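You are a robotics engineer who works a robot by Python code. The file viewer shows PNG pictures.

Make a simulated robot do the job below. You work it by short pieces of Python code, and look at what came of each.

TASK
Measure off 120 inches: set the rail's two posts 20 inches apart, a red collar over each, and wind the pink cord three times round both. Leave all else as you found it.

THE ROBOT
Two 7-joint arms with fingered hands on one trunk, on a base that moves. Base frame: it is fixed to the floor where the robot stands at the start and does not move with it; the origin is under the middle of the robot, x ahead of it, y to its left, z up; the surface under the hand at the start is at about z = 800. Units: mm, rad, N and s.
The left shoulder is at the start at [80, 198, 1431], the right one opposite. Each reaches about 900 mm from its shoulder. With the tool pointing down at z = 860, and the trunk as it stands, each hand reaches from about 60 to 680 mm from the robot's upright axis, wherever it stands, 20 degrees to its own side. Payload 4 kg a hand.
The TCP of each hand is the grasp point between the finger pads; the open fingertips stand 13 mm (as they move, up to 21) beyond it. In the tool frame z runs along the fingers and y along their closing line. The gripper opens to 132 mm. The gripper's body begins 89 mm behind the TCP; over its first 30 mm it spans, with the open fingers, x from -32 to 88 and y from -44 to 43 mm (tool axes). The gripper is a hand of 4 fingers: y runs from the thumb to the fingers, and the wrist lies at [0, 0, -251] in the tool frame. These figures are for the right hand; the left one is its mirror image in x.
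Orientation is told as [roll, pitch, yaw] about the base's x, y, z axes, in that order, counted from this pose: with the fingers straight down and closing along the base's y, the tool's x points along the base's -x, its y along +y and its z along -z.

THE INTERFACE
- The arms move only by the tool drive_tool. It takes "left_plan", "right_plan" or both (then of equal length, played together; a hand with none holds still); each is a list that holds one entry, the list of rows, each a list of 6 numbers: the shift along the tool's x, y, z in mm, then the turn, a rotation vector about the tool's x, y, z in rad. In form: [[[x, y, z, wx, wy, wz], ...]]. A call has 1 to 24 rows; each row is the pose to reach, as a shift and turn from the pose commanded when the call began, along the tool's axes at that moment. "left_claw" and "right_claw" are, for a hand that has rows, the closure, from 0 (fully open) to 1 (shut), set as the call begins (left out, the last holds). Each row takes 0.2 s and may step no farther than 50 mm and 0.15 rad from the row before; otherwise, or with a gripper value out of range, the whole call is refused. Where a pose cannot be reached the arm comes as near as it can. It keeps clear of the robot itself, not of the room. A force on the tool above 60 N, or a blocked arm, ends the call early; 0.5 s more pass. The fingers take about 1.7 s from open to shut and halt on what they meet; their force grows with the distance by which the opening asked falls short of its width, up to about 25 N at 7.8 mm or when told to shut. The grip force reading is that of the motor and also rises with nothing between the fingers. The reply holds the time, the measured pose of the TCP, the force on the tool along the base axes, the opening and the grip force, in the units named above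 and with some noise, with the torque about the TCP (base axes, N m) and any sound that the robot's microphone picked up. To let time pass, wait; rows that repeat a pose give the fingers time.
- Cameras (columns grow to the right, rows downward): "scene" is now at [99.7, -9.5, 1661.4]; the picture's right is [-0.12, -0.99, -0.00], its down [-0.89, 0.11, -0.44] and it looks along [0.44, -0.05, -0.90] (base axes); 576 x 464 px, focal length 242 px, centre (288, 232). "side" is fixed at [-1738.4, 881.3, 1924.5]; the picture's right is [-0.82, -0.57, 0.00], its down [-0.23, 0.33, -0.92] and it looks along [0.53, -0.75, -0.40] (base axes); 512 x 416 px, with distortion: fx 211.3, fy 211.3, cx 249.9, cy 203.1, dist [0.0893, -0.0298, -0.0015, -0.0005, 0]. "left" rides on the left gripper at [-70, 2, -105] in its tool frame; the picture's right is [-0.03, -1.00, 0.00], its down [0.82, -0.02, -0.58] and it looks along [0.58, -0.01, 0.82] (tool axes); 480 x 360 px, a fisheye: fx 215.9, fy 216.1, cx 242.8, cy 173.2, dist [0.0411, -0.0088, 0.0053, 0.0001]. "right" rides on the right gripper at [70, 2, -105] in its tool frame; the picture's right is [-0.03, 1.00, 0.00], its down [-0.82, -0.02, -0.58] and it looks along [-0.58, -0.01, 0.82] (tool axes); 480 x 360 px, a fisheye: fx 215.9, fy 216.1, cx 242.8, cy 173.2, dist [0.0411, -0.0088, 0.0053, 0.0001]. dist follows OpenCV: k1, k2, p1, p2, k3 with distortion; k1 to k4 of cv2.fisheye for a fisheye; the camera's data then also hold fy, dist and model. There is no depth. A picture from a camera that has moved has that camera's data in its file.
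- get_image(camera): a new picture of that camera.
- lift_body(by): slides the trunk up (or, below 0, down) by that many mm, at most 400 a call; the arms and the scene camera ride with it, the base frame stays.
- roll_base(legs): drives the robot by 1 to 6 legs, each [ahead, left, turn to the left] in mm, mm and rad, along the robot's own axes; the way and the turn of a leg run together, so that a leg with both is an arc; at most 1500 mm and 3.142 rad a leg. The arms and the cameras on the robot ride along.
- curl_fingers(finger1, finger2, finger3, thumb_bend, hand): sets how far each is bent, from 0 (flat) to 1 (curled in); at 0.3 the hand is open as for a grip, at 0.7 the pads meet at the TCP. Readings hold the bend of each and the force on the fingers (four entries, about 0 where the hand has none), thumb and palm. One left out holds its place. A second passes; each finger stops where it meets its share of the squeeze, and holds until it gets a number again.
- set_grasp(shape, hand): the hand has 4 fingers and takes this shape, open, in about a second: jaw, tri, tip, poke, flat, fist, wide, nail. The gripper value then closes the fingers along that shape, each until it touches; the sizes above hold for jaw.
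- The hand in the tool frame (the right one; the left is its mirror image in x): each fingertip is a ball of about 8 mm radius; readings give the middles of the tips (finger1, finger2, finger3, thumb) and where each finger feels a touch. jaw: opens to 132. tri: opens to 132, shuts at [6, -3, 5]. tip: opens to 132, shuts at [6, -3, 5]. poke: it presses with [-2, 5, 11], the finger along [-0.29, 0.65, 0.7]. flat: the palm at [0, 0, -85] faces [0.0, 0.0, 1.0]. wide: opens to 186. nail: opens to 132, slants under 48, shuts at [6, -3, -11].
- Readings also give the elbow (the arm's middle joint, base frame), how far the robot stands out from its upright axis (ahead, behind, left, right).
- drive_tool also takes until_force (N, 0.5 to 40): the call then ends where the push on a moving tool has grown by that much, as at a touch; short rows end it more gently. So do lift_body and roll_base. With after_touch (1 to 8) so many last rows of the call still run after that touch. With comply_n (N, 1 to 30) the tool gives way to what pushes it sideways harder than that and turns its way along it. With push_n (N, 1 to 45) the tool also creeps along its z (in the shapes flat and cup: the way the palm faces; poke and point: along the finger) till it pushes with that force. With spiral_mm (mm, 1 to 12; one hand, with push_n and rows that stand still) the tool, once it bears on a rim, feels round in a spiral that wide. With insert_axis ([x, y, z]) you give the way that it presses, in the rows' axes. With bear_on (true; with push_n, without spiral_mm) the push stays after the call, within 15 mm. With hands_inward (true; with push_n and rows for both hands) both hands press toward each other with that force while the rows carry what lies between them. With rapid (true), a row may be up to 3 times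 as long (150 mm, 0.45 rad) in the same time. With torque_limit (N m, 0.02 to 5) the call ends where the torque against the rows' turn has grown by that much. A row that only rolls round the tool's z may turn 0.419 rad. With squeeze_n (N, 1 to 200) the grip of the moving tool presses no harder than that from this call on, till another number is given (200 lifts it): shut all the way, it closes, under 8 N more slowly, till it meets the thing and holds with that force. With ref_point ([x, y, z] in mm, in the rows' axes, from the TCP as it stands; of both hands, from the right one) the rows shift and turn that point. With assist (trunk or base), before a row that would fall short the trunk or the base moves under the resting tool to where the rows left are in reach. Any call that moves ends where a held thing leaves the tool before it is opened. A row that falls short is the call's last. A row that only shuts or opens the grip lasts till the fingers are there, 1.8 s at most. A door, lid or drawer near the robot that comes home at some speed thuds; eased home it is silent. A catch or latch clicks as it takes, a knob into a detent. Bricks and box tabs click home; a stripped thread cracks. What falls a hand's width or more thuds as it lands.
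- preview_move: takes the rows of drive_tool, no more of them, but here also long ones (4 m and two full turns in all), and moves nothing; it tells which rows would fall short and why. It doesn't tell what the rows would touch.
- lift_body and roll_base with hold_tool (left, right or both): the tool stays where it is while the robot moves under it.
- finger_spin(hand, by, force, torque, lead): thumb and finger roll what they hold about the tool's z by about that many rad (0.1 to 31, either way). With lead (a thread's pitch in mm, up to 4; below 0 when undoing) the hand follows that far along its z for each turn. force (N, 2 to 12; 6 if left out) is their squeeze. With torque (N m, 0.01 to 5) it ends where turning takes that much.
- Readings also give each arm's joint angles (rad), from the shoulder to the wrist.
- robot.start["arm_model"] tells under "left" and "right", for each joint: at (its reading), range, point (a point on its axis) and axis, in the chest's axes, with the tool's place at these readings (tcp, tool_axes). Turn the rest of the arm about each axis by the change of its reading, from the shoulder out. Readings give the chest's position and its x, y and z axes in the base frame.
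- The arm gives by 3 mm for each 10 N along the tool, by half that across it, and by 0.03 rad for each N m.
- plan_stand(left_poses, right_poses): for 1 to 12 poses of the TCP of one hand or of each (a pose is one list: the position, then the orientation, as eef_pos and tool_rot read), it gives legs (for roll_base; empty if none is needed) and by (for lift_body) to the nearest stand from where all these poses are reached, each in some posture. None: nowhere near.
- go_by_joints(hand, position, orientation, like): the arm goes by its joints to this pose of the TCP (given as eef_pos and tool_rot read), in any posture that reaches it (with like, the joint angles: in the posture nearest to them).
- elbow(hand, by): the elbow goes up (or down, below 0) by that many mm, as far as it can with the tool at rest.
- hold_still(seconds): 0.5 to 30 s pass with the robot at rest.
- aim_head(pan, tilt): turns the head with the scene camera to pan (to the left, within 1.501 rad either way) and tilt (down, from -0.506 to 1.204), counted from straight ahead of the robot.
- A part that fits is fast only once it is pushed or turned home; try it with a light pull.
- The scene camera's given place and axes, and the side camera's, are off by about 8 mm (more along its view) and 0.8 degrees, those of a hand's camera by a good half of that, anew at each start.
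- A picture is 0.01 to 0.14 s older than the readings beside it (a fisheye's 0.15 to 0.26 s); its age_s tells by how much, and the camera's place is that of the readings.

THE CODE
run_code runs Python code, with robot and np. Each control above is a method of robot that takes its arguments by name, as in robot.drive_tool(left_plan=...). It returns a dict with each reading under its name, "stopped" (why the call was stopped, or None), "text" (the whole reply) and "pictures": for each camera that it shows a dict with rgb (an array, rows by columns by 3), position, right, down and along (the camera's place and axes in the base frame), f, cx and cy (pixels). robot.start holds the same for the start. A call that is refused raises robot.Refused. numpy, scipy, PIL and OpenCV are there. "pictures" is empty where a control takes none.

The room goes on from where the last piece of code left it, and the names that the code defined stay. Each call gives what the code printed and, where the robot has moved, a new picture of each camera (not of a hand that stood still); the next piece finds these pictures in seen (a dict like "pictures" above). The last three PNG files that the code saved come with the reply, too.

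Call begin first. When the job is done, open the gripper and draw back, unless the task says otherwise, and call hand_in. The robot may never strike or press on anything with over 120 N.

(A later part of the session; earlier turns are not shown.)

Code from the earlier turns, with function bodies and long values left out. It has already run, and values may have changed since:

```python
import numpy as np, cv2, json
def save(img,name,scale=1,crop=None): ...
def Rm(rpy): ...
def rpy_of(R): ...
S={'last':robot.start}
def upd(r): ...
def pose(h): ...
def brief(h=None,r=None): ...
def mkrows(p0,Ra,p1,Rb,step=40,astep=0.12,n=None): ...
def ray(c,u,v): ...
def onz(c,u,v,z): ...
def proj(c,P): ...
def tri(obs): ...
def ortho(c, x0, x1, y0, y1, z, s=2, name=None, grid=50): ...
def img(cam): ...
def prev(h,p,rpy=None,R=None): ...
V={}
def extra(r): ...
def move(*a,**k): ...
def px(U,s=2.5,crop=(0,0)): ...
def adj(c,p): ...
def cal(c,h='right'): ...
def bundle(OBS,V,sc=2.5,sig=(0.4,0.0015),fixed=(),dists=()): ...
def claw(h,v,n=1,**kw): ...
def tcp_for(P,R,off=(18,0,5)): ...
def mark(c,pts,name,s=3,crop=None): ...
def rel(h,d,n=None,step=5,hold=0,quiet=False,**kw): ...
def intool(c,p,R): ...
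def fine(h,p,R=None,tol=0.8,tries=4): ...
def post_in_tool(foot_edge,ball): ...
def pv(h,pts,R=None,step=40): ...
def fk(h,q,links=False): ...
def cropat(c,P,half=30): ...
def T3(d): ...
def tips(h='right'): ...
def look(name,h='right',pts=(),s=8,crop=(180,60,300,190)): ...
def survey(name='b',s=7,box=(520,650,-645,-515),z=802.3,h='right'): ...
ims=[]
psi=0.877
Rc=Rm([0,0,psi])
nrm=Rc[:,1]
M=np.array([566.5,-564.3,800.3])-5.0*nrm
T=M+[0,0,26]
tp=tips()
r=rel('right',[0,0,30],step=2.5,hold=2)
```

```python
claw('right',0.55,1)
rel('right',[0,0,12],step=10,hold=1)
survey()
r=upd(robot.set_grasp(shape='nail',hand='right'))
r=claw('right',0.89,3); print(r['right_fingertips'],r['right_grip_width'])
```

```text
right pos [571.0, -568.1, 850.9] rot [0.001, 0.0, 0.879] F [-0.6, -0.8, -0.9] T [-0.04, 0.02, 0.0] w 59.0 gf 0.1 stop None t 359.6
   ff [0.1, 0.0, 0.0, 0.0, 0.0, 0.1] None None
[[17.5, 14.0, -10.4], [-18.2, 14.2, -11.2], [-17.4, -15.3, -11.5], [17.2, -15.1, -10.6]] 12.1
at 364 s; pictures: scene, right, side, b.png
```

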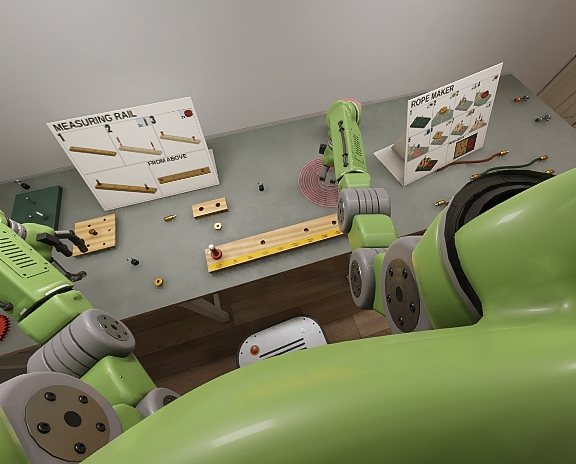

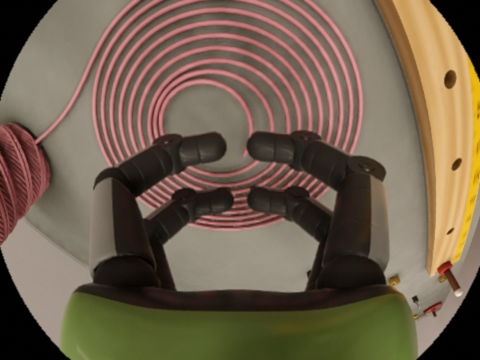

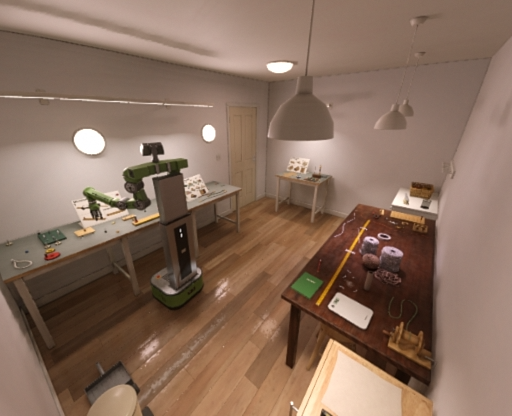

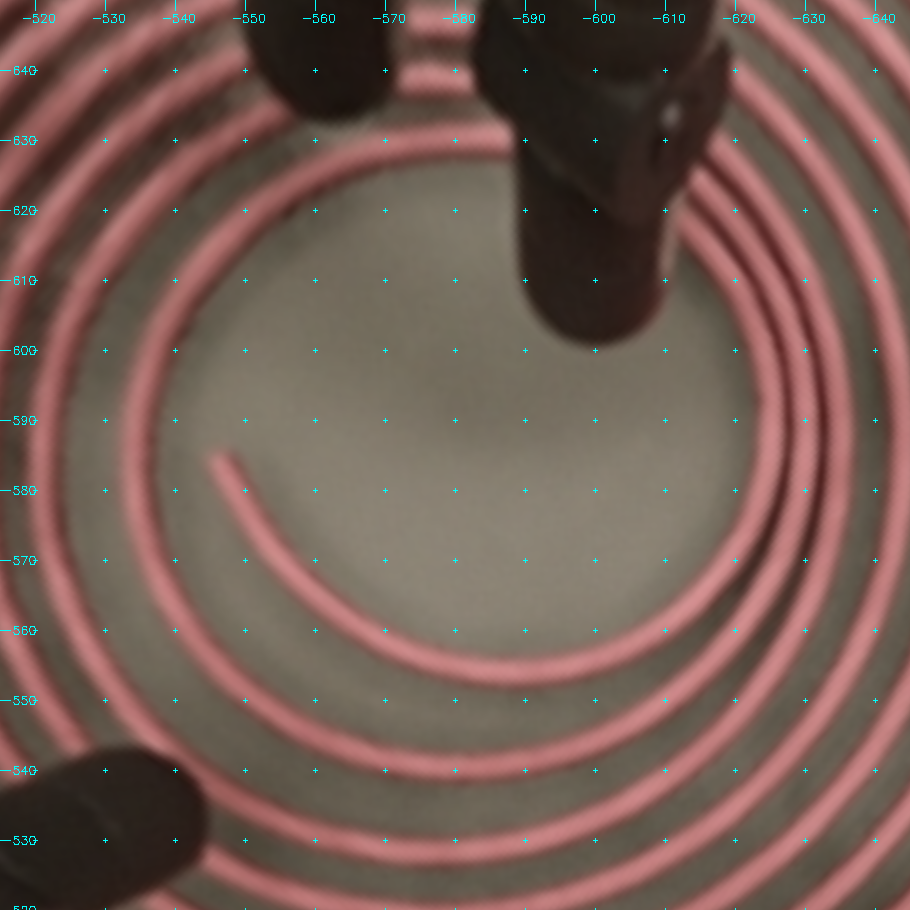

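```python
psi=0.866; Rc=Rm([0,0,psi]); nrm=Rc[:,1]; M=np.array([567.0,-564.0,800.3])-2.5*nrm
T=M+[0,0,10]; move('right',T+[0,0,10],R=Rc,step=10,hold=1); move('right',T,R=Rc,step=8,hold=1); fine('right',T,tol=1.0,tries=3)
tp=tips(); look('a8',pts=[[*t[:2],802.3] for t in tp],crop=(180,90,300,220))
r=rel('right',[0,0,-16],step=1,until_force=2.5)
r=upd(robot.drive_tool(right_plan=[[[0]*6]*5],push_n=5)); brief('right'); print(r['right_finger forces'],r.get('right_touch'),r['right_fingertips'])
look('b8',crop=(180,90,300,220))
```

```text
right pos [568.6, -564.8, 819.4] rot [-0.001, 0.0, 0.862] F [-0.7, -0.4, -0.6] T [-0.01, 0.04, -0.04] w 12.8 gf 0.2 stop None t 364.8
right pos [567.8, -565.7, 811.9] rot [-0.001, 0.0, 0.862] F [-0.2, 0.5, 0.6] T [0.0, 0.01, 0.0] w 12.8 gf 0.0 stop None t 365.6
right pos [567.2, -564.4, 811.7] rot [-0.003, 0.0, 0.862] F [-0.4, 0.6, 0.3] T [-0.02, 0.0, 0.01] w 12.8 gf 0.1 stop None t 368.6
right pos [569.4, -563.6, 799.4] rot [-0.003, 0.0, 0.862] F [0.2, -1.1, 0.8] T [0.01, 0.03, -0.03] w 14.6 gf 0.0 stop stopped in row 15 (right hand): the force on the tool changed by as much as was asked; the commanded pose now lies on the row's line, as far along as the tool got t 372.1
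   ff [0.1, 0.0, 0.0, 0.0, 0.1, 0.0] None None
   !! stopped in row 15 (right hand): the force on the tool changed by as much as was asked; the commanded pose now lies on the row's line, as far along as the tool got
right pos [569.5, -563.8, 799.0] rot [-0.003, 0.0, 0.862] F [-1.8, 0.4, 5.2] T [0.07, 0.09, 0.0] w 14.5 gf 0.1 stop None t 373.3
[0.1, 0.0, 0.0, 0.1, 0.0, 0.0] None [[17.3, 15.2, -10.0], [-18.8, 15.4, -11.1], [-17.4, -15.3, -11.5], [18.1, -14.8, -9.6]]
at 373 s; pictures: scene, right, side, a.png, b.png
```

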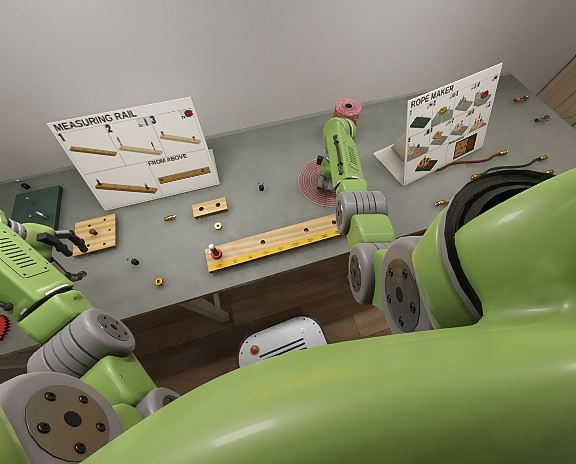

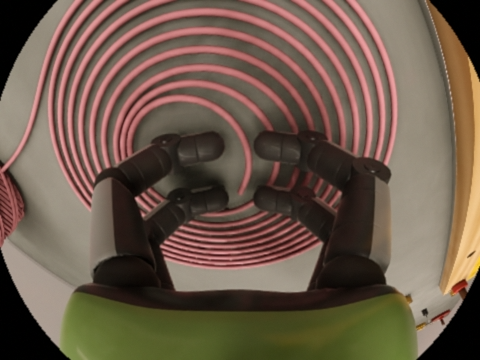

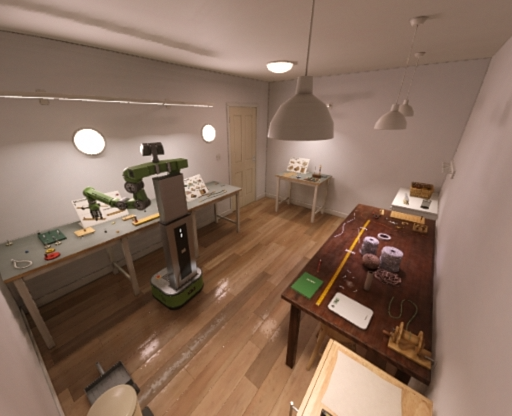

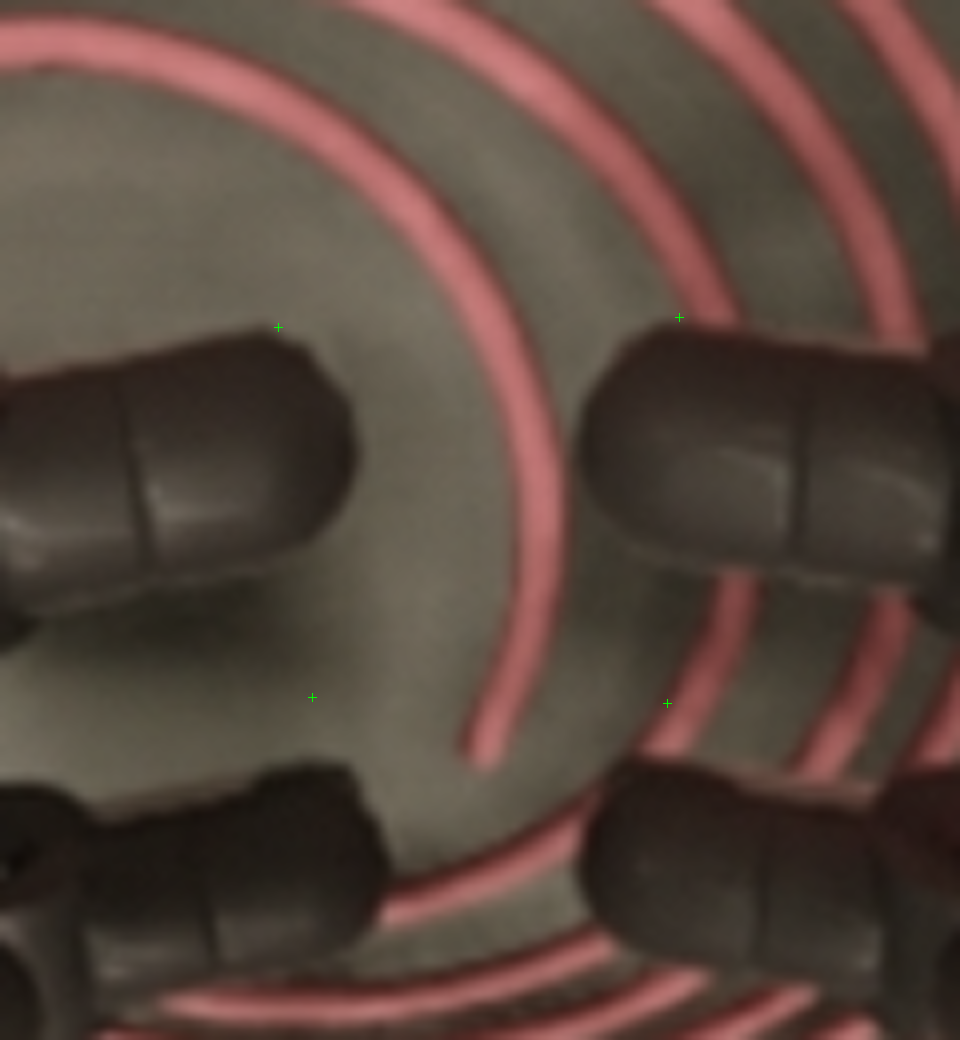

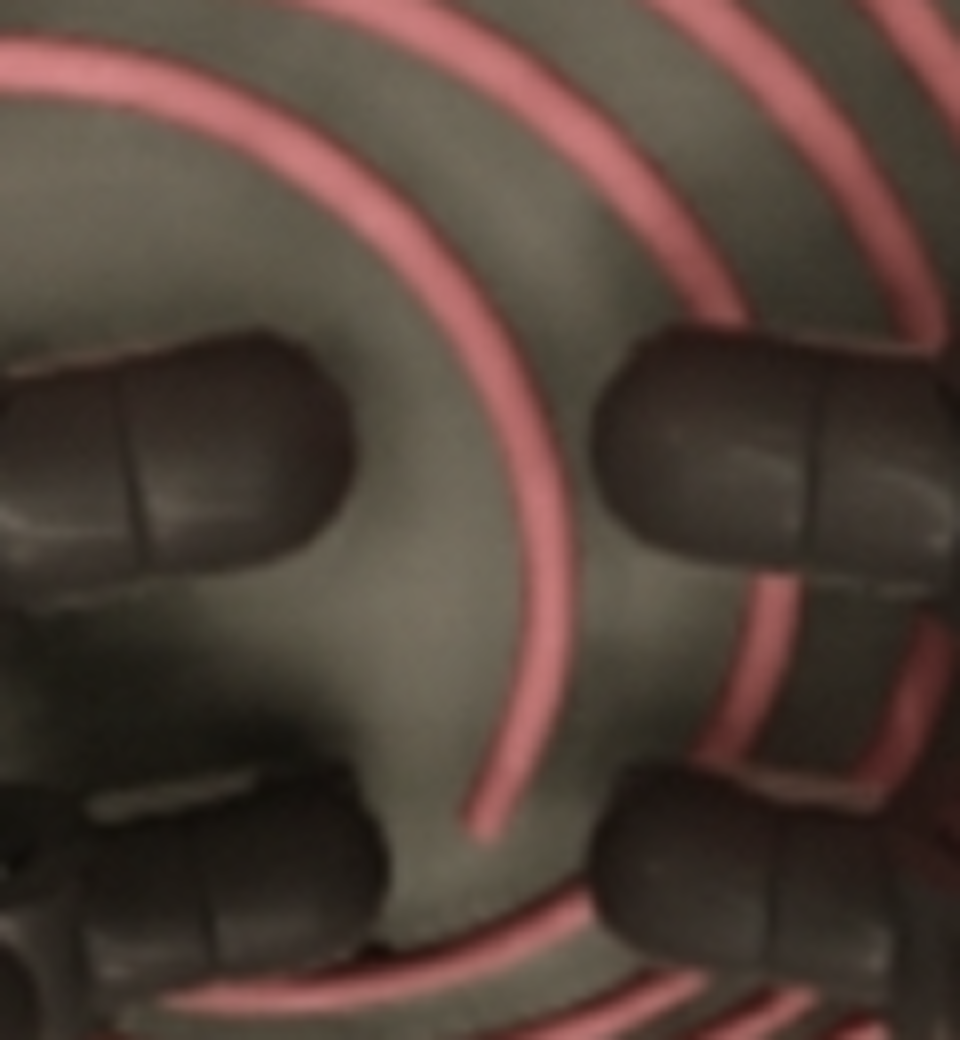

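```python
r=claw('right',0.94,4,push_n=5); brief('right'); print(r['right_finger forces'],r.get('right_touch'),r['right_fingertips'])
look('a9',crop=(180,90,300,220))
r=claw('right',1.0,6,push_n=5); brief('right'); print(r['right_finger forces'],r.get('right_touch'),r['right_fingertips'])
look('b9',crop=(180,90,300,220))
r=rel('right',[0,0,25],step=2.5,hold=2); print(r['right_fingertips'])
look('c9',crop=(180,90,300,220))
```

```text
right pos [571.6, -564.9, 799.3] rot [-0.006, 0.0, 0.862] F [1.7, -3.1, 7.1] T [0.05, 0.07, 0.01] w 7.1 gf 0.2 stop None t 375.0
[0.0, 0.0, 0.0, 0.0, 0.0, 0.0] None [[18.0, 10.8, -10.1], [-18.1, 10.7, -11.2], [-17.7, -10.7, -10.2], [17.8, -11.9, -11.1]]
right pos [570.5, -563.1, 800.3] rot [-0.003, -0.002, 0.861] F [0.5, 1.1, 2.7] T [0.01, -0.03, -0.04] w 0.2 gf 24.5 stop None t 376.8
[0.0, 0.1, 0.1, 0.0, 0.1, 0.1] None [[17.5, 5.5, -10.0], [-17.7, 4.6, -10.1], [-18.0, -2.0, -10.4], [18.0, -3.4, -9.9]]
right pos [568.7, -562.9, 824.0] rot [-0.003, -0.001, 0.861] F [-0.9, 0.6, 0.0] T [0.01, 0.01, -0.02] w 0.2 gf 25.0 stop None t 379.3
   ff [0.1, 0.0, 0.1, 0.0, 0.1, 0.0] None [-0.1, -0.22, 0.2]
[[17.4, 5.9, -10.3], [-18.2, 3.1, -9.9], [-17.4, -3.9, -9.6], [17.8, -4.4, -9.8]]
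at 380 s; pictures: scene, right, side, a.png, b.png, c.png
```

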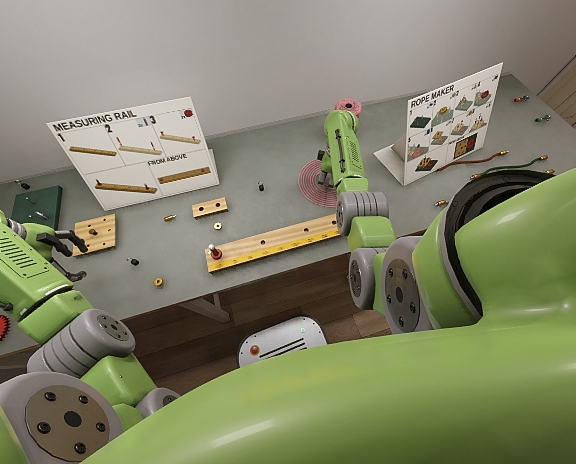

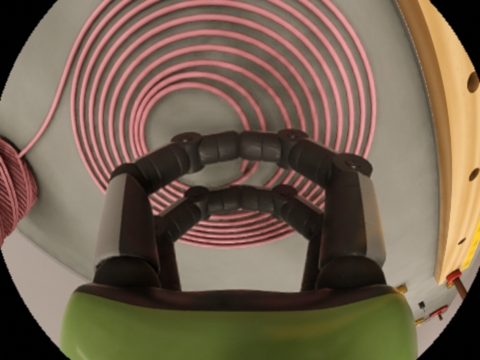

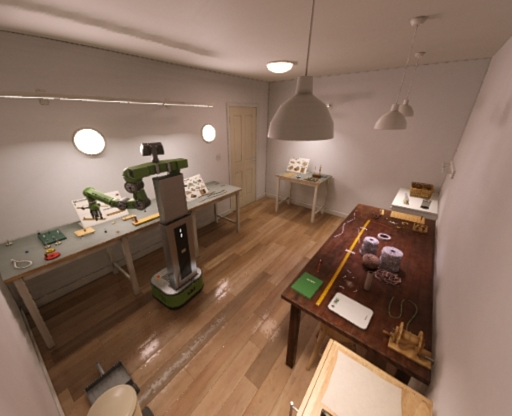

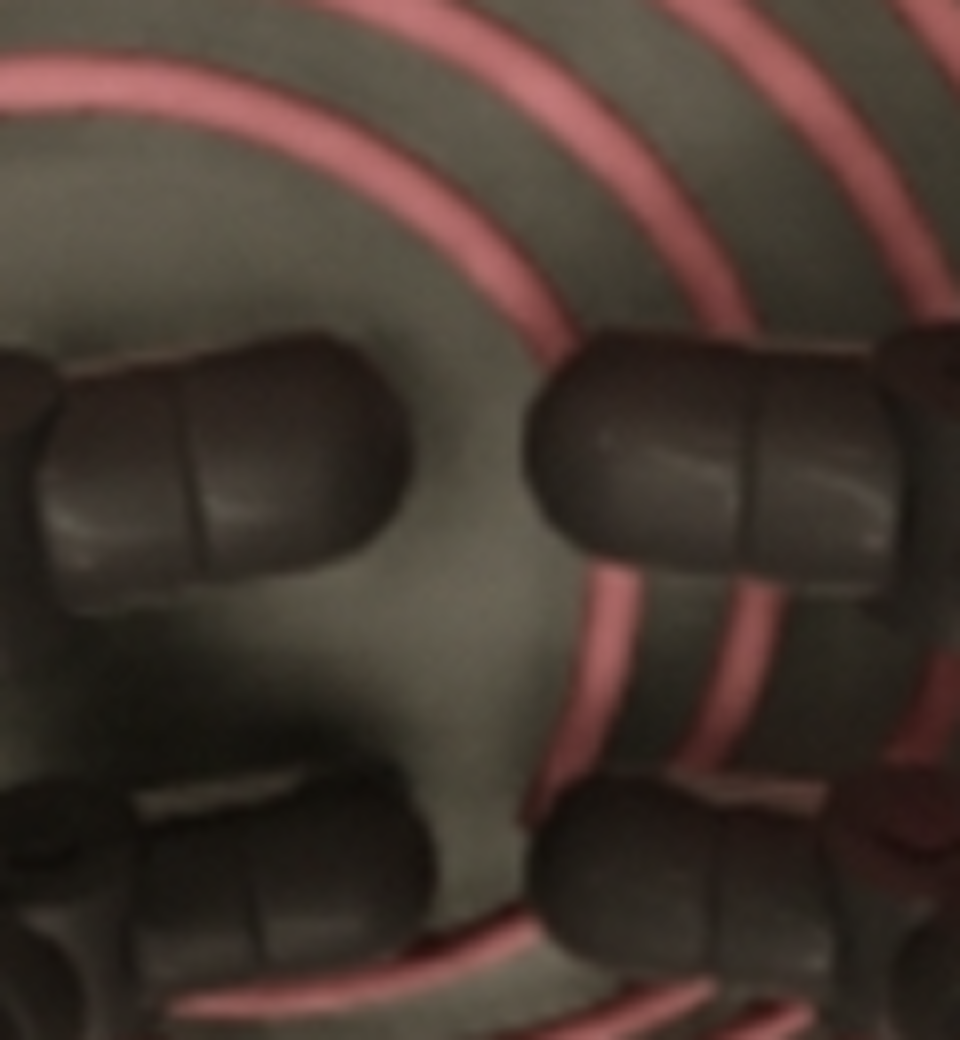

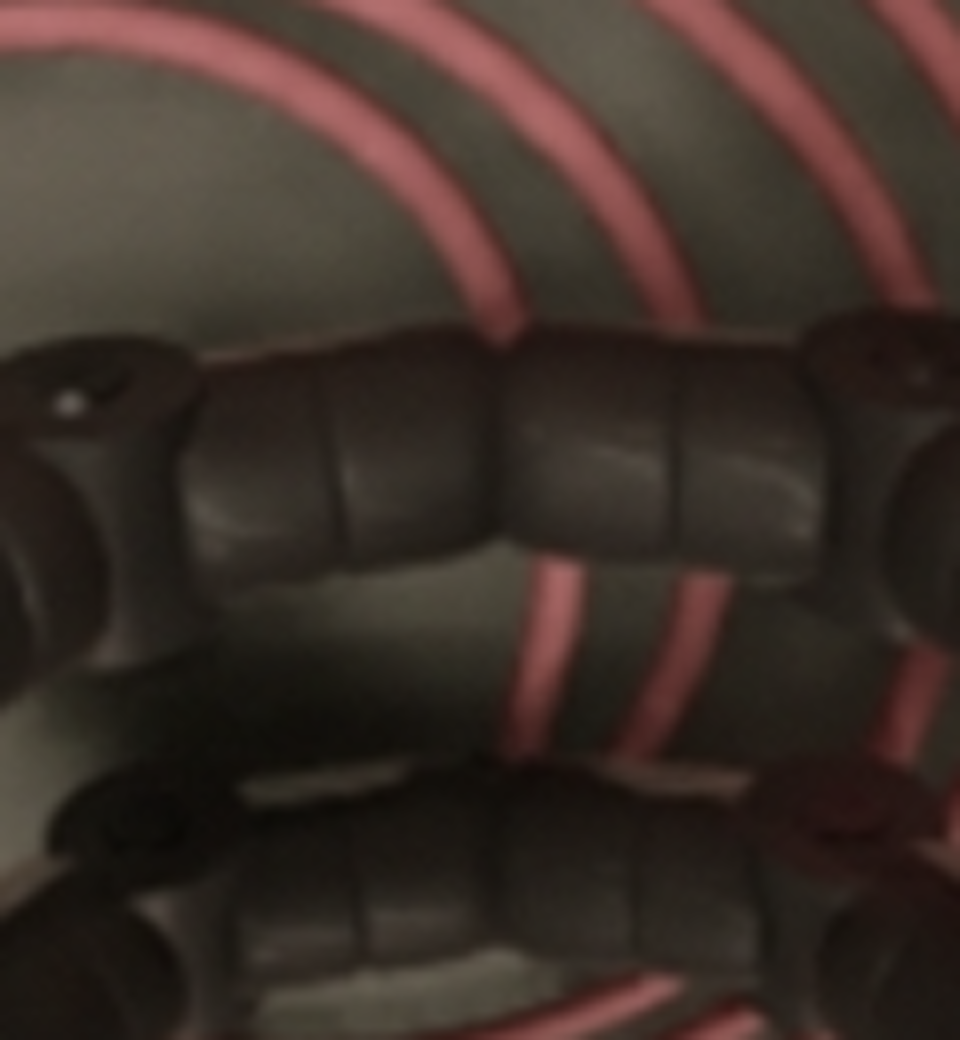

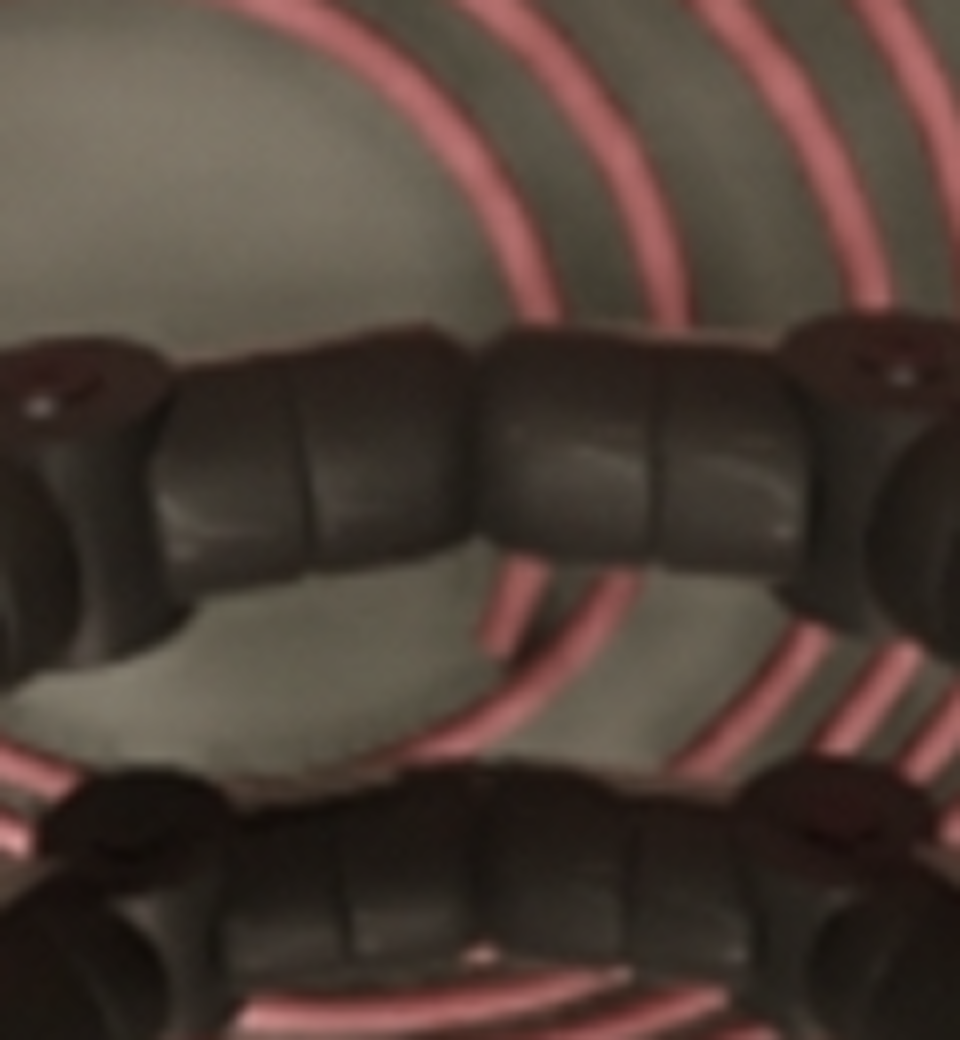

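```python
claw('right',0.89,2)
rel('right',[0,0,25],step=10)
move('right',[540,-400,840],R=Rc); move('right',[540,-400,806],R=Rc,step=10,hold=1)
r=rel('right',[0,0,-16],step=1,until_force=2.5)
for f in (3,10):
    r=upd(robot.drive_tool(right_plan=[[[0]*6]*6],push_n=f)); brief('right'); print(r['right_finger forces'],r.get('right_touch'),r['right_fingertips'])
r=claw('right',1.0,6,push_n=10); brief('right'); print(r['right_finger forces'],r.get('right_touch'),r['right_fingertips'])
r=rel('right',[0,0,40],step=10); claw('right',0.89,2)
```

```text
right pos [569.9, -565.7, 850.0] rot [-0.003, -0.001, 0.861] F [0.6, 0.6, -0.1] T [0.02, -0.03, 0.01] w 13.5 gf 0.1 stop None t 383.8
   ff [0.0, 0.0, 0.0, 0.1, 0.0, 0.0] None None
right pos [538.5, -396.1, 837.5] rot [0.004, 0.0, 0.872] F [1.1, 0.0, 0.0] T [0.0, -0.01, 0.03] w 13.5 gf 0.0 stop None t 385.4
right pos [538.7, -401.1, 808.7] rot [-0.003, -0.002, 0.871] F [0.3, -0.4, 0.6] T [-0.04, -0.01, 0.01] w 13.5 gf 0.0 stop None t 386.7
right pos [539.5, -402.4, 797.9] rot [-0.004, -0.002, 0.871] F [-0.1, -0.1, -0.5] T [0.0, -0.01, -0.01] w 13.6 gf 0.1 stop stopped in row 12 (right hand): the force on the tool changed by as much as was asked; the commanded pose now lies on the row's line, as far along as the tool got t 389.7
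   ff [0.0, 0.0, 0.0, 0.1, 0.0, 0.0] None None
   !! stopped in row 12 (right hand): the force on the tool changed by as much as was asked; the commanded pose now lies on the row's line, as far along as the tool got
right pos [540.3, -402.4, 797.4] rot [-0.004, -0.002, 0.871] F [-0.8, -0.2, 3.0] T [0.0, 0.03, 0.0] w 13.8 gf 0.1 stop None t 391.0
[0.9, 1.0, 0.5, 0.0, 1.0, 0.0] [[17.8, 15.3, -2.6], [-17.8, 15.1, -3.0], [-18.2, -14.6, -3.1], [19.1, -13.7, -3.5]] [[18.4, 15.1, -11.4], [-17.7, 15.0, -10.5], [-18.6, -14.4, -10.6], [18.2, -14.3, -11.1]]
right pos [540.4, -402.3, 797.1] rot [-0.008, -0.002, 0.87] F [-1.1, -0.6, 9.1] T [0.04, 0.06, -0.03] w 14.4 gf 0.0 stop None t 392.7
[3.9, 2.3, 1.4, 0.0, 2.1, 0.0] [[19.4, 15.5, -2.8], [-17.5, 14.8, -2.7], [-17.6, -15.2, -2.7], [19.3, -14.1, -2.7]] [[18.4, 15.1, -11.4], [-17.7, 15.0, -10.5], [-18.6, -14.4, -10.6], [18.2, -14.3, -11.1]]
right pos [541.1, -402.2, 796.4] rot [-0.008, -0.002, 0.87] F [1.8, 1.1, 6.1] T [-0.01, 0.05, -0.02] w 0.2 gf 25.0 stop None t 394.3
[0.0, 0.0, 0.1, 0.0, 0.0, 0.0] None [[17.6, 4.7, -13.1], [-16.7, 4.9, -13.0], [-17.6, -5.5, -12.2], [17.9, -4.7, -12.5]]
right pos [539.1, -401.4, 832.1] rot [-0.006, -0.002, 0.871] F [0.1, 0.2, 0.2] T [0.01, -0.01, -0.01] w 0.2 gf 25.0 stop None t 395.5
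   ff [0.0, 0.0, 0.0, 0.0, 0.1, 0.0] None None
at 397 s; pictures: scene, right, side
```

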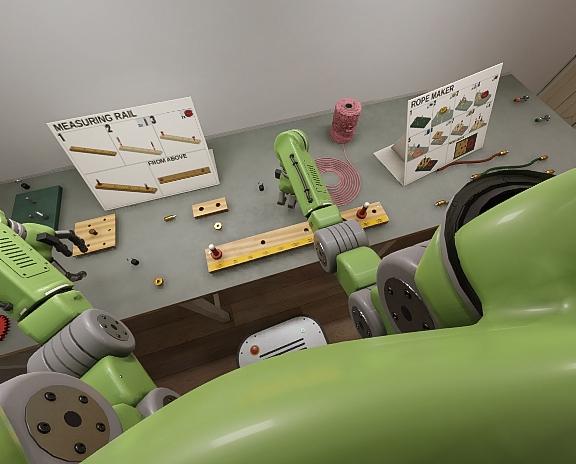

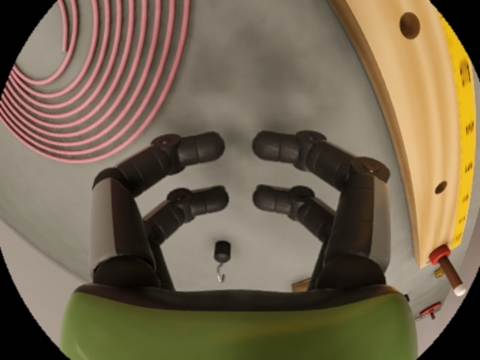

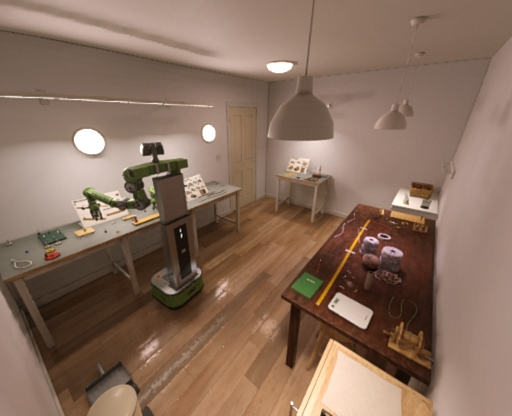

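```python
move('right',[575,-560,850],R=Rc,claw=0.4,hold=3)
survey(box=(490,680,-670,-480),s=5)
```

```text
right pos [574.1, -562.3, 847.2] rot [0.0, 0.001, 0.862] F [-0.7, -1.0, -0.3] T [-0.03, 0.01, -0.03] w 80.0 gf 0.0 stop None t 398.6
at 399 s; pictures: scene, right, side, b.png
```

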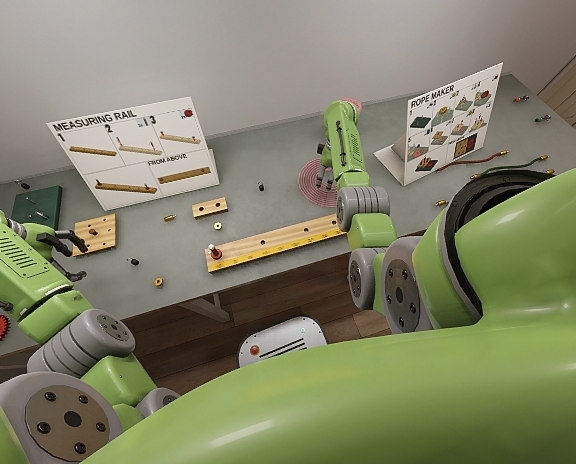

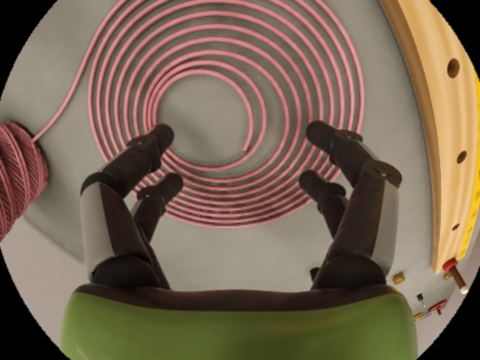

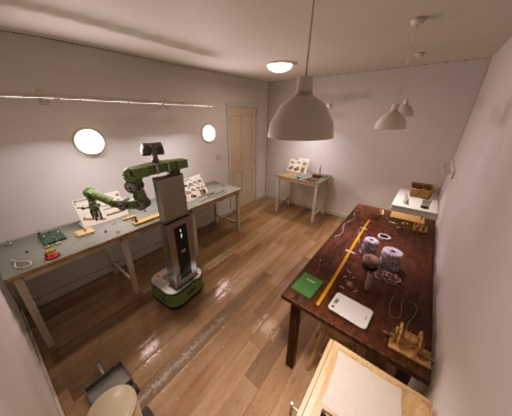

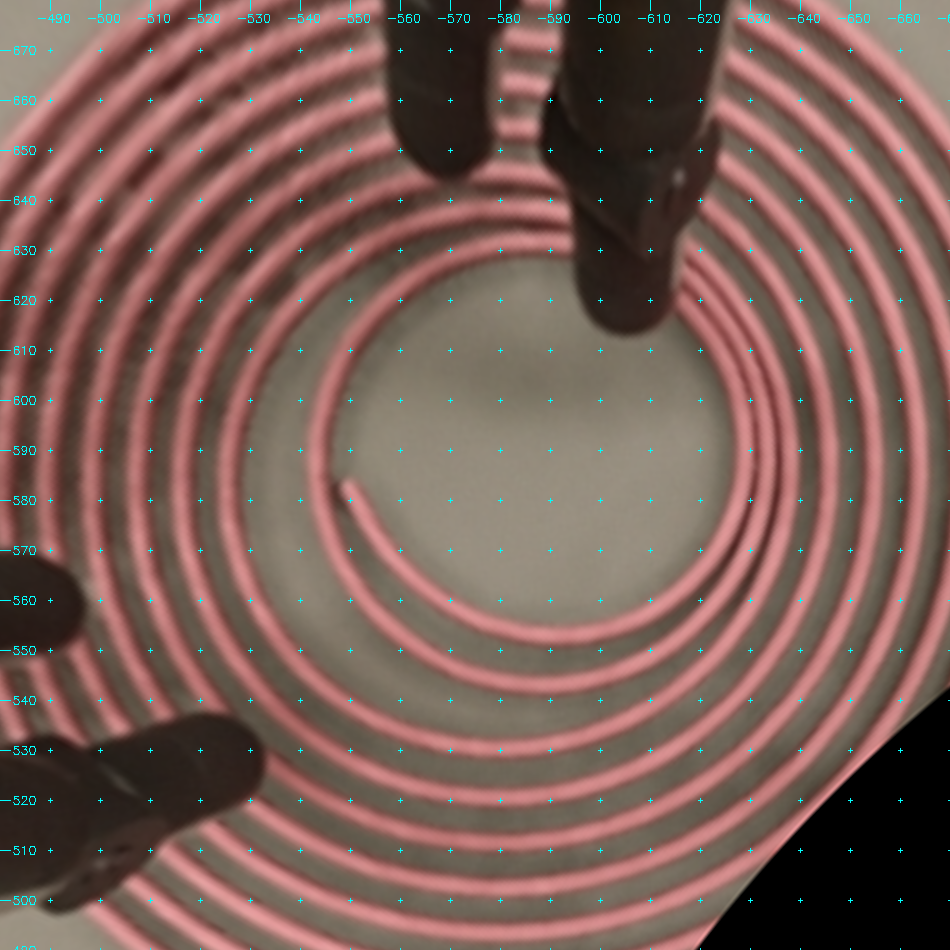

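```python
r=upd(robot.set_grasp(shape='jaw',hand='right'))
psi=1.0; Rc=Rm([0,-0.22,psi]); nrm=Rc[:,1]
Q2=np.array([549.5,-564.0,800.3])-1.5*nrm
r=move('right',tcp_for(Q2+[0,0,40],Rc,(18,33,5)),R=Rc,claw=0.62,step=10,hold=6); ty=S['last']['right_fingertips'][0][1]; print(ty)
T=tcp_for(Q2+[0,0,20],Rc,(18,ty,5)); move('right',T,R=Rc,step=8,hold=1); fine('right',T,tol=1.0,tries=3)
tp=tips(); look('a10',pts=[[*tp[0][:2],802.3]],crop=(200,60,340,200),s=7)
r=rel('right',[0,0,-12],step=1,until_force=2)
print(tips())
look('b10',crop=(200,60,340,200),s=7)
```

```text
right pos [588.2, -569.0, 851.9] rot [-0.001, -0.218, 0.998] F [-0.4, 0.0, 0.2] T [-0.05, 0.01, -0.02] w 49.5 gf 0.0 stop None t 401.8
33.1
right pos [587.7, -567.4, 829.5] rot [0.001, -0.219, 0.998] F [-0.2, -0.6, -0.4] T [-0.02, 0.01, 0.0] w 49.7 gf 0.0 stop None t 402.8
right pos [588.2, -569.5, 828.9] rot [-0.001, -0.218, 0.998] F [0.4, -1.0, 0.4] T [-0.01, -0.01, -0.03] w 49.7 gf 0.1 stop None t 405.3
right pos [589.7, -570.3, 818.7] rot [-0.001, -0.218, 0.998] F [0.1, -0.4, 1.2] T [0.0, 0.0, -0.02] w 50.2 gf 0.1 stop stopped in row 12 (right hand): the force on the tool changed by as much as was asked; the commanded pose now lies on the row's line, as far along as the tool got t 408.4
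   ff [0.1, 0.1, 0.1, 0.1, 0.0, 0.1] None None
   !! stopped in row 12 (right hand): the force on the tool changed by as much as was asked; the commanded pose now lies on the row's line, as far along as the tool got
[[ 552.98 -566.18  809.7 ]
 [ 572.21 -535.99  818.24]
 [ 626.95 -573.25  818.25]
 [ 608.58 -601.92  810.61]]
at 408 s; pictures: scene, right, side, a.png, b.png
```

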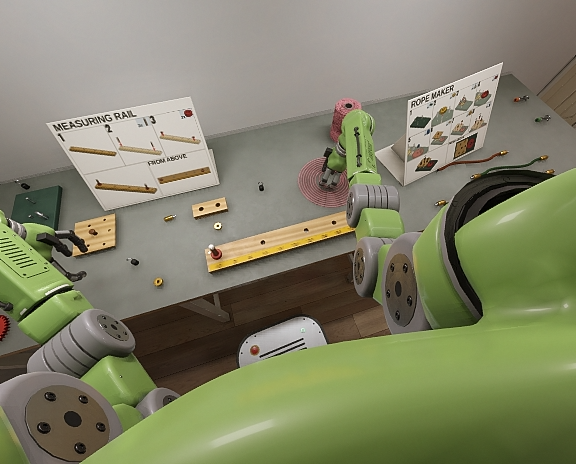

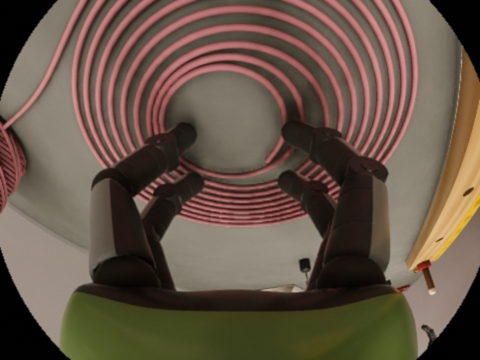

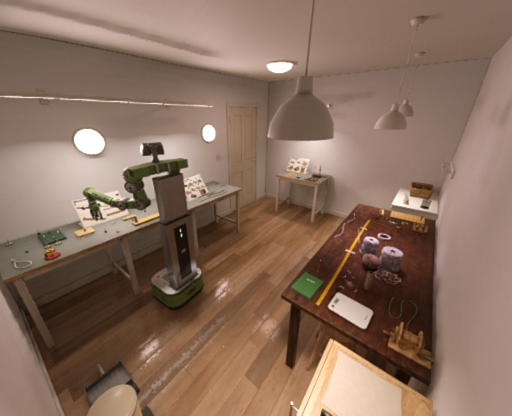

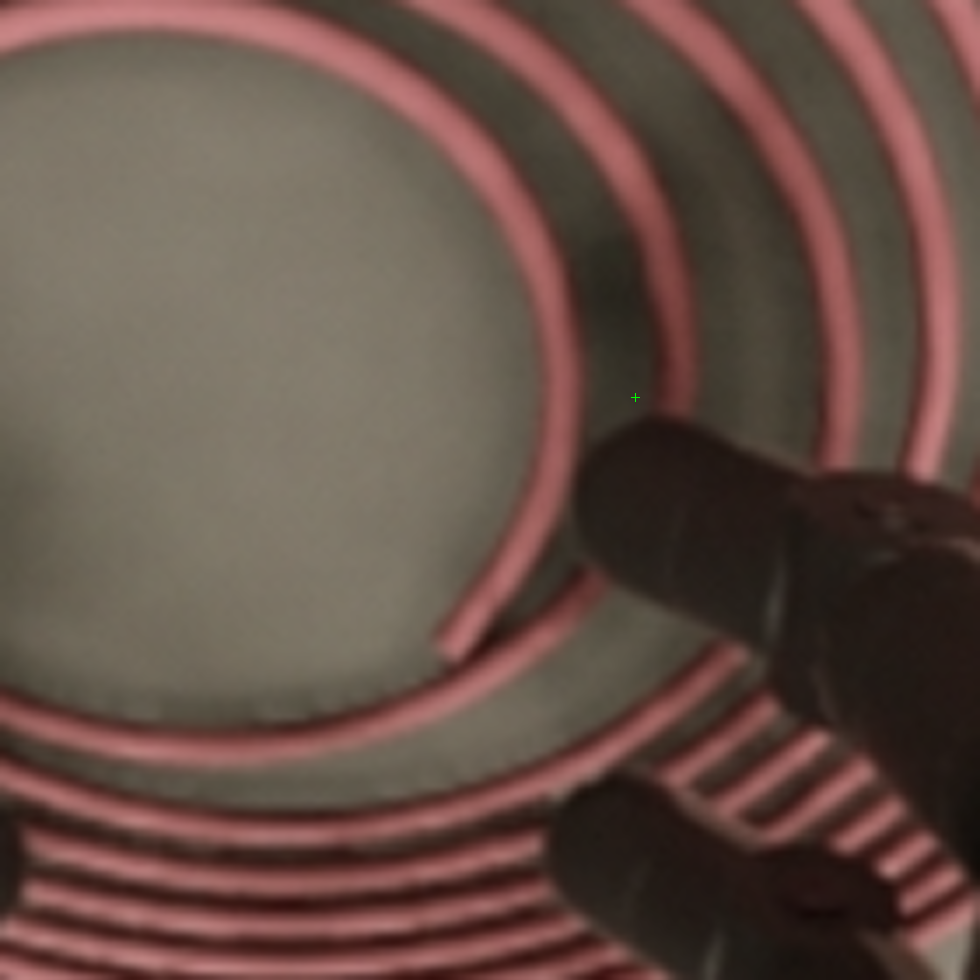

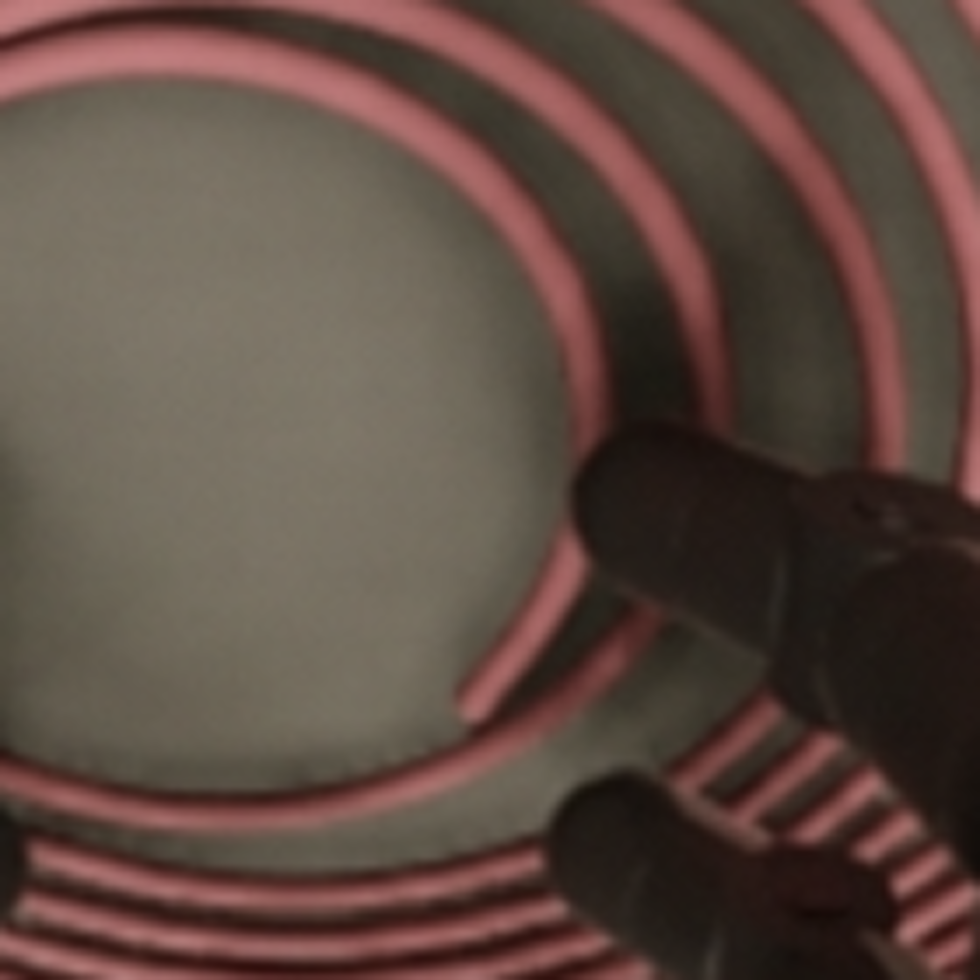

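```python
r=rel('right',28*nrm,step=2,hold=2)
look('a11',crop=(150,40,370,230),s=4)
r=rel('right',[0,0,30],step=4,hold=1)
move('right',[570,-555,850],R=Rm([0,0,0.87]),claw=0.35,hold=3)
survey(box=(490,680,-670,-480),s=5)
```

```text
right pos [564.2, -553.9, 819.1] rot [-0.001, -0.218, 0.998] F [0.5, 0.1, 0.3] T [0.0, 0.0, -0.01] w 50.1 gf 0.0 stop None t 411.7
   ff [0.0, 0.0, 0.1, 0.0, 0.0, 0.1] None [-0.4, 0.15, -0.1]
right pos [563.8, -554.0, 848.1] rot [-0.001, -0.218, 0.998] F [0.0, -0.3, -0.3] T [0.0, 0.01, 0.03] w 50.1 gf 0.1 stop None t 413.8
   ff [0.0, 0.0, 0.0, 0.0, 0.0, 0.1] None None
right pos [570.3, -554.1, 851.8] rot [0.001, -0.001, 0.875] F [0.8, 0.4, 0.4] T [-0.04, 0.01, 0.02] w 83.8 gf 0.1 stop None t 415.1
at 415 s; pictures: scene, right, side, a.png, b.png
```

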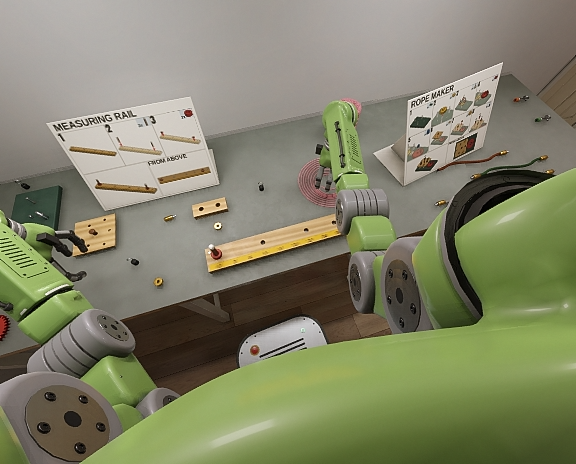

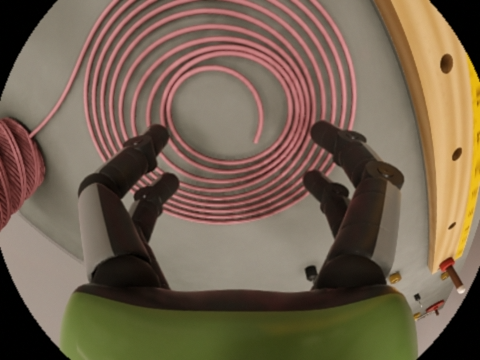

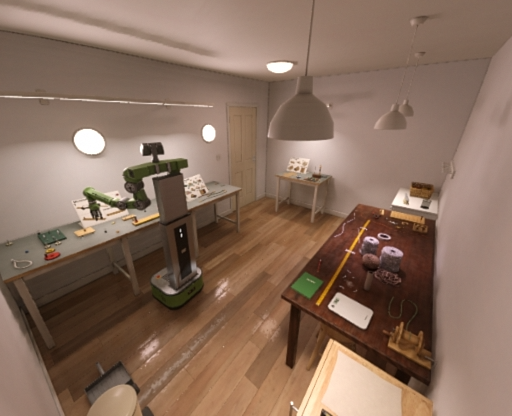

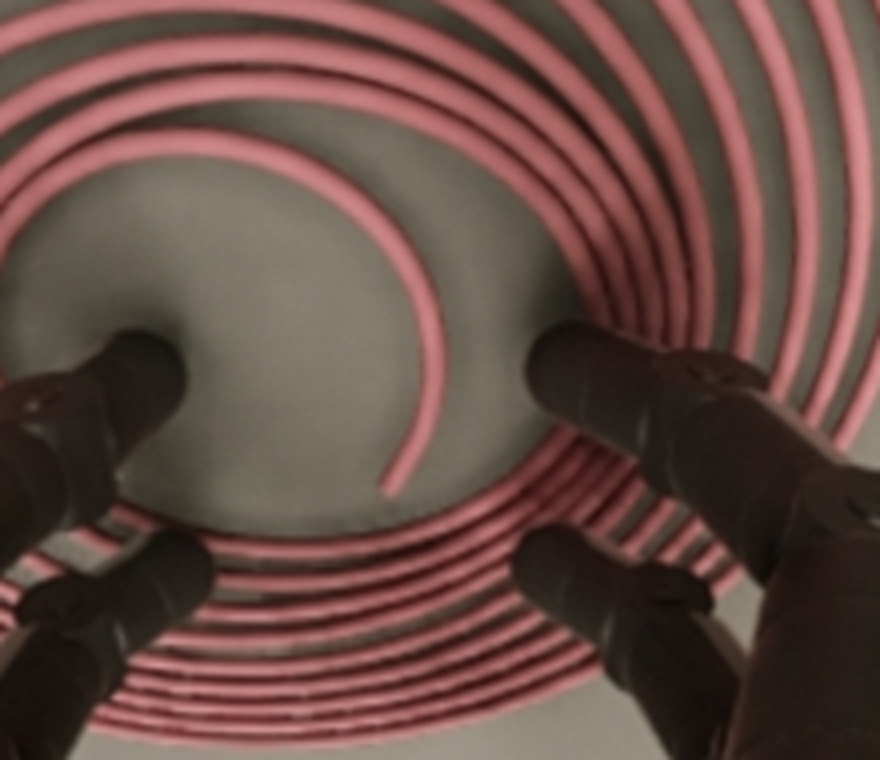

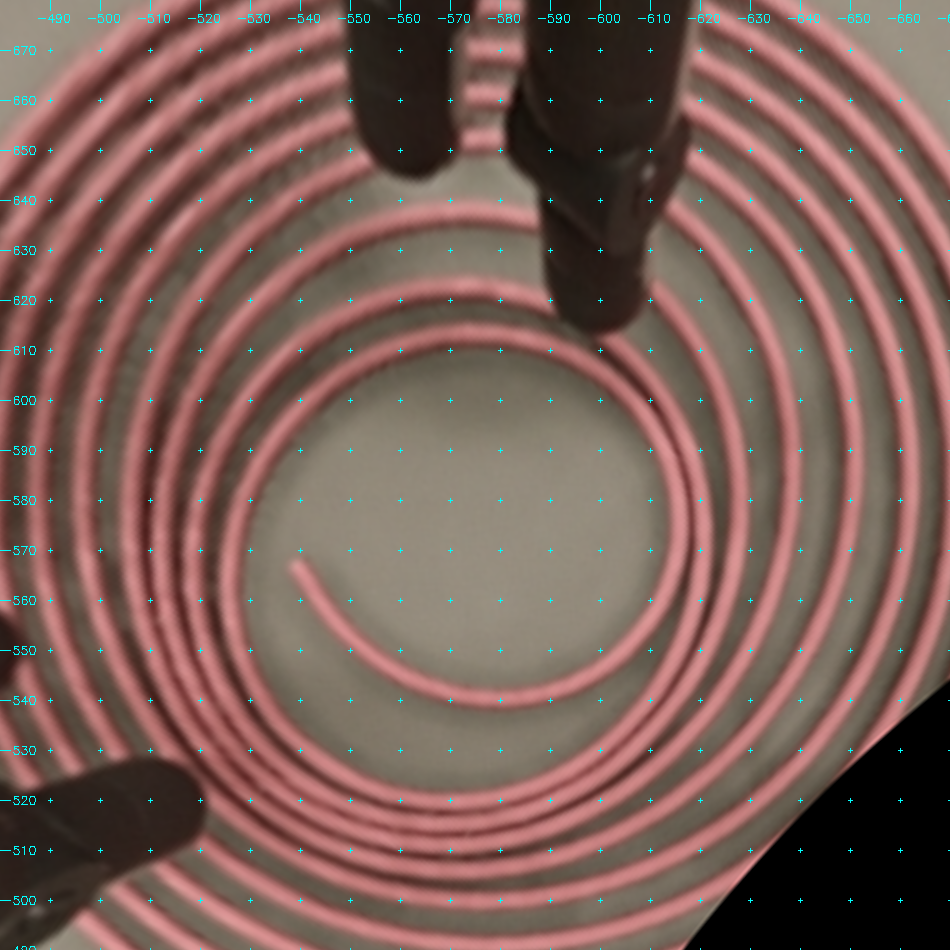

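```python
r=upd(robot.set_grasp(shape='nail',hand='right'))
psi=1.13; Rc=Rm([0,-0.17,psi]); nrm=Rc[:,1]; Q=np.array([544.5,-561.5,800.3])
Pc=Q-3*nrm
r=move('right',tcp_for(Pc+[0,0,35],Rc,(18,0,-11)),R=Rc,claw=0.92,step=10,hold=8)
T=tcp_for(Pc+[0,0,17],Rc,(18,0,-11)); move('right',T,R=Rc,step=8,hold=1); fine('right',T,tol=1.0,tries=3)
tp=tips(); look('a12',pts=[[*t[:2],802.3] for t in tp],crop=(180,90,300,220))
r=rel('right',[0,0,-13],step=1,until_force=2.5)
r=upd(robot.drive_tool(right_plan=[[[0]*6]*5],push_n=6)); brief('right'); print(r['right_finger forces'],r.get('right_touch'),r['right_fingertips']); print(tips())
look('b12',crop=(180,90,300,220))
```

```text
right pos [555.1, -545.7, 827.0] rot [0.005, -0.172, 1.128] F [0.6, -0.4, 0.3] T [0.0, 0.0, -0.04] w 12.6 gf 2.8 stop None t 418.7
right pos [556.8, -544.9, 811.1] rot [0.001, -0.174, 1.128] F [0.0, -0.6, -0.8] T [0.02, 0.0, 0.01] w 9.5 gf 0.1 stop None t 419.8
right pos [555.6, -544.4, 809.1] rot [0.001, -0.174, 1.128] F [-0.8, 0.1, 0.5] T [-0.01, 0.0, -0.03] w 9.5 gf 0.1 stop None t 421.2
right pos [556.5, -546.0, 801.6] rot [0.001, -0.174, 1.128] F [0.1, 1.0, 0.2] T [0.0, 0.0, 0.01] w 9.6 gf 0.2 stop stopped in row 10 (right hand): the force on the tool changed by as much as was asked; the commanded pose now lies on the row's line, as far along as the tool got t 423.7
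   ff [0.0, 0.0, 0.1, 0.1, 0.4, 0.0] [None, None, None, [23.0, -8.0, -3.1]] None
   !! stopped in row 10 (right hand): the force on the tool changed by as much as was asked; the commanded pose now lies on the row's line, as far along as the tool got
right pos [556.2, -545.9, 800.0] rot [-0.003, -0.17, 1.13] F [0.1, 0.9, 5.1] T [-0.06, 0.08, 0.02] w 11.1 gf 0.0 stop None t 424.9
[2.5, 0.1, 0.0, 0.0, 1.7, 0.1] [[23.4, 9.5, -4.1], None, None, [22.8, -8.5, -3.6]] [[17.7, 13.7, -12.2], [-17.6, 13.0, -11.0], [-18.0, -13.3, -10.7], [18.3, -12.9, -12.0]]
[[ 535.46 -557.68  808.99]
 [ 551.02 -526.33  813.78]
 [ 574.99 -537.16  813.63]
 [ 559.27 -569.54  808.77]]
at 425 s; pictures: scene, right, side, a.png, b.png
```

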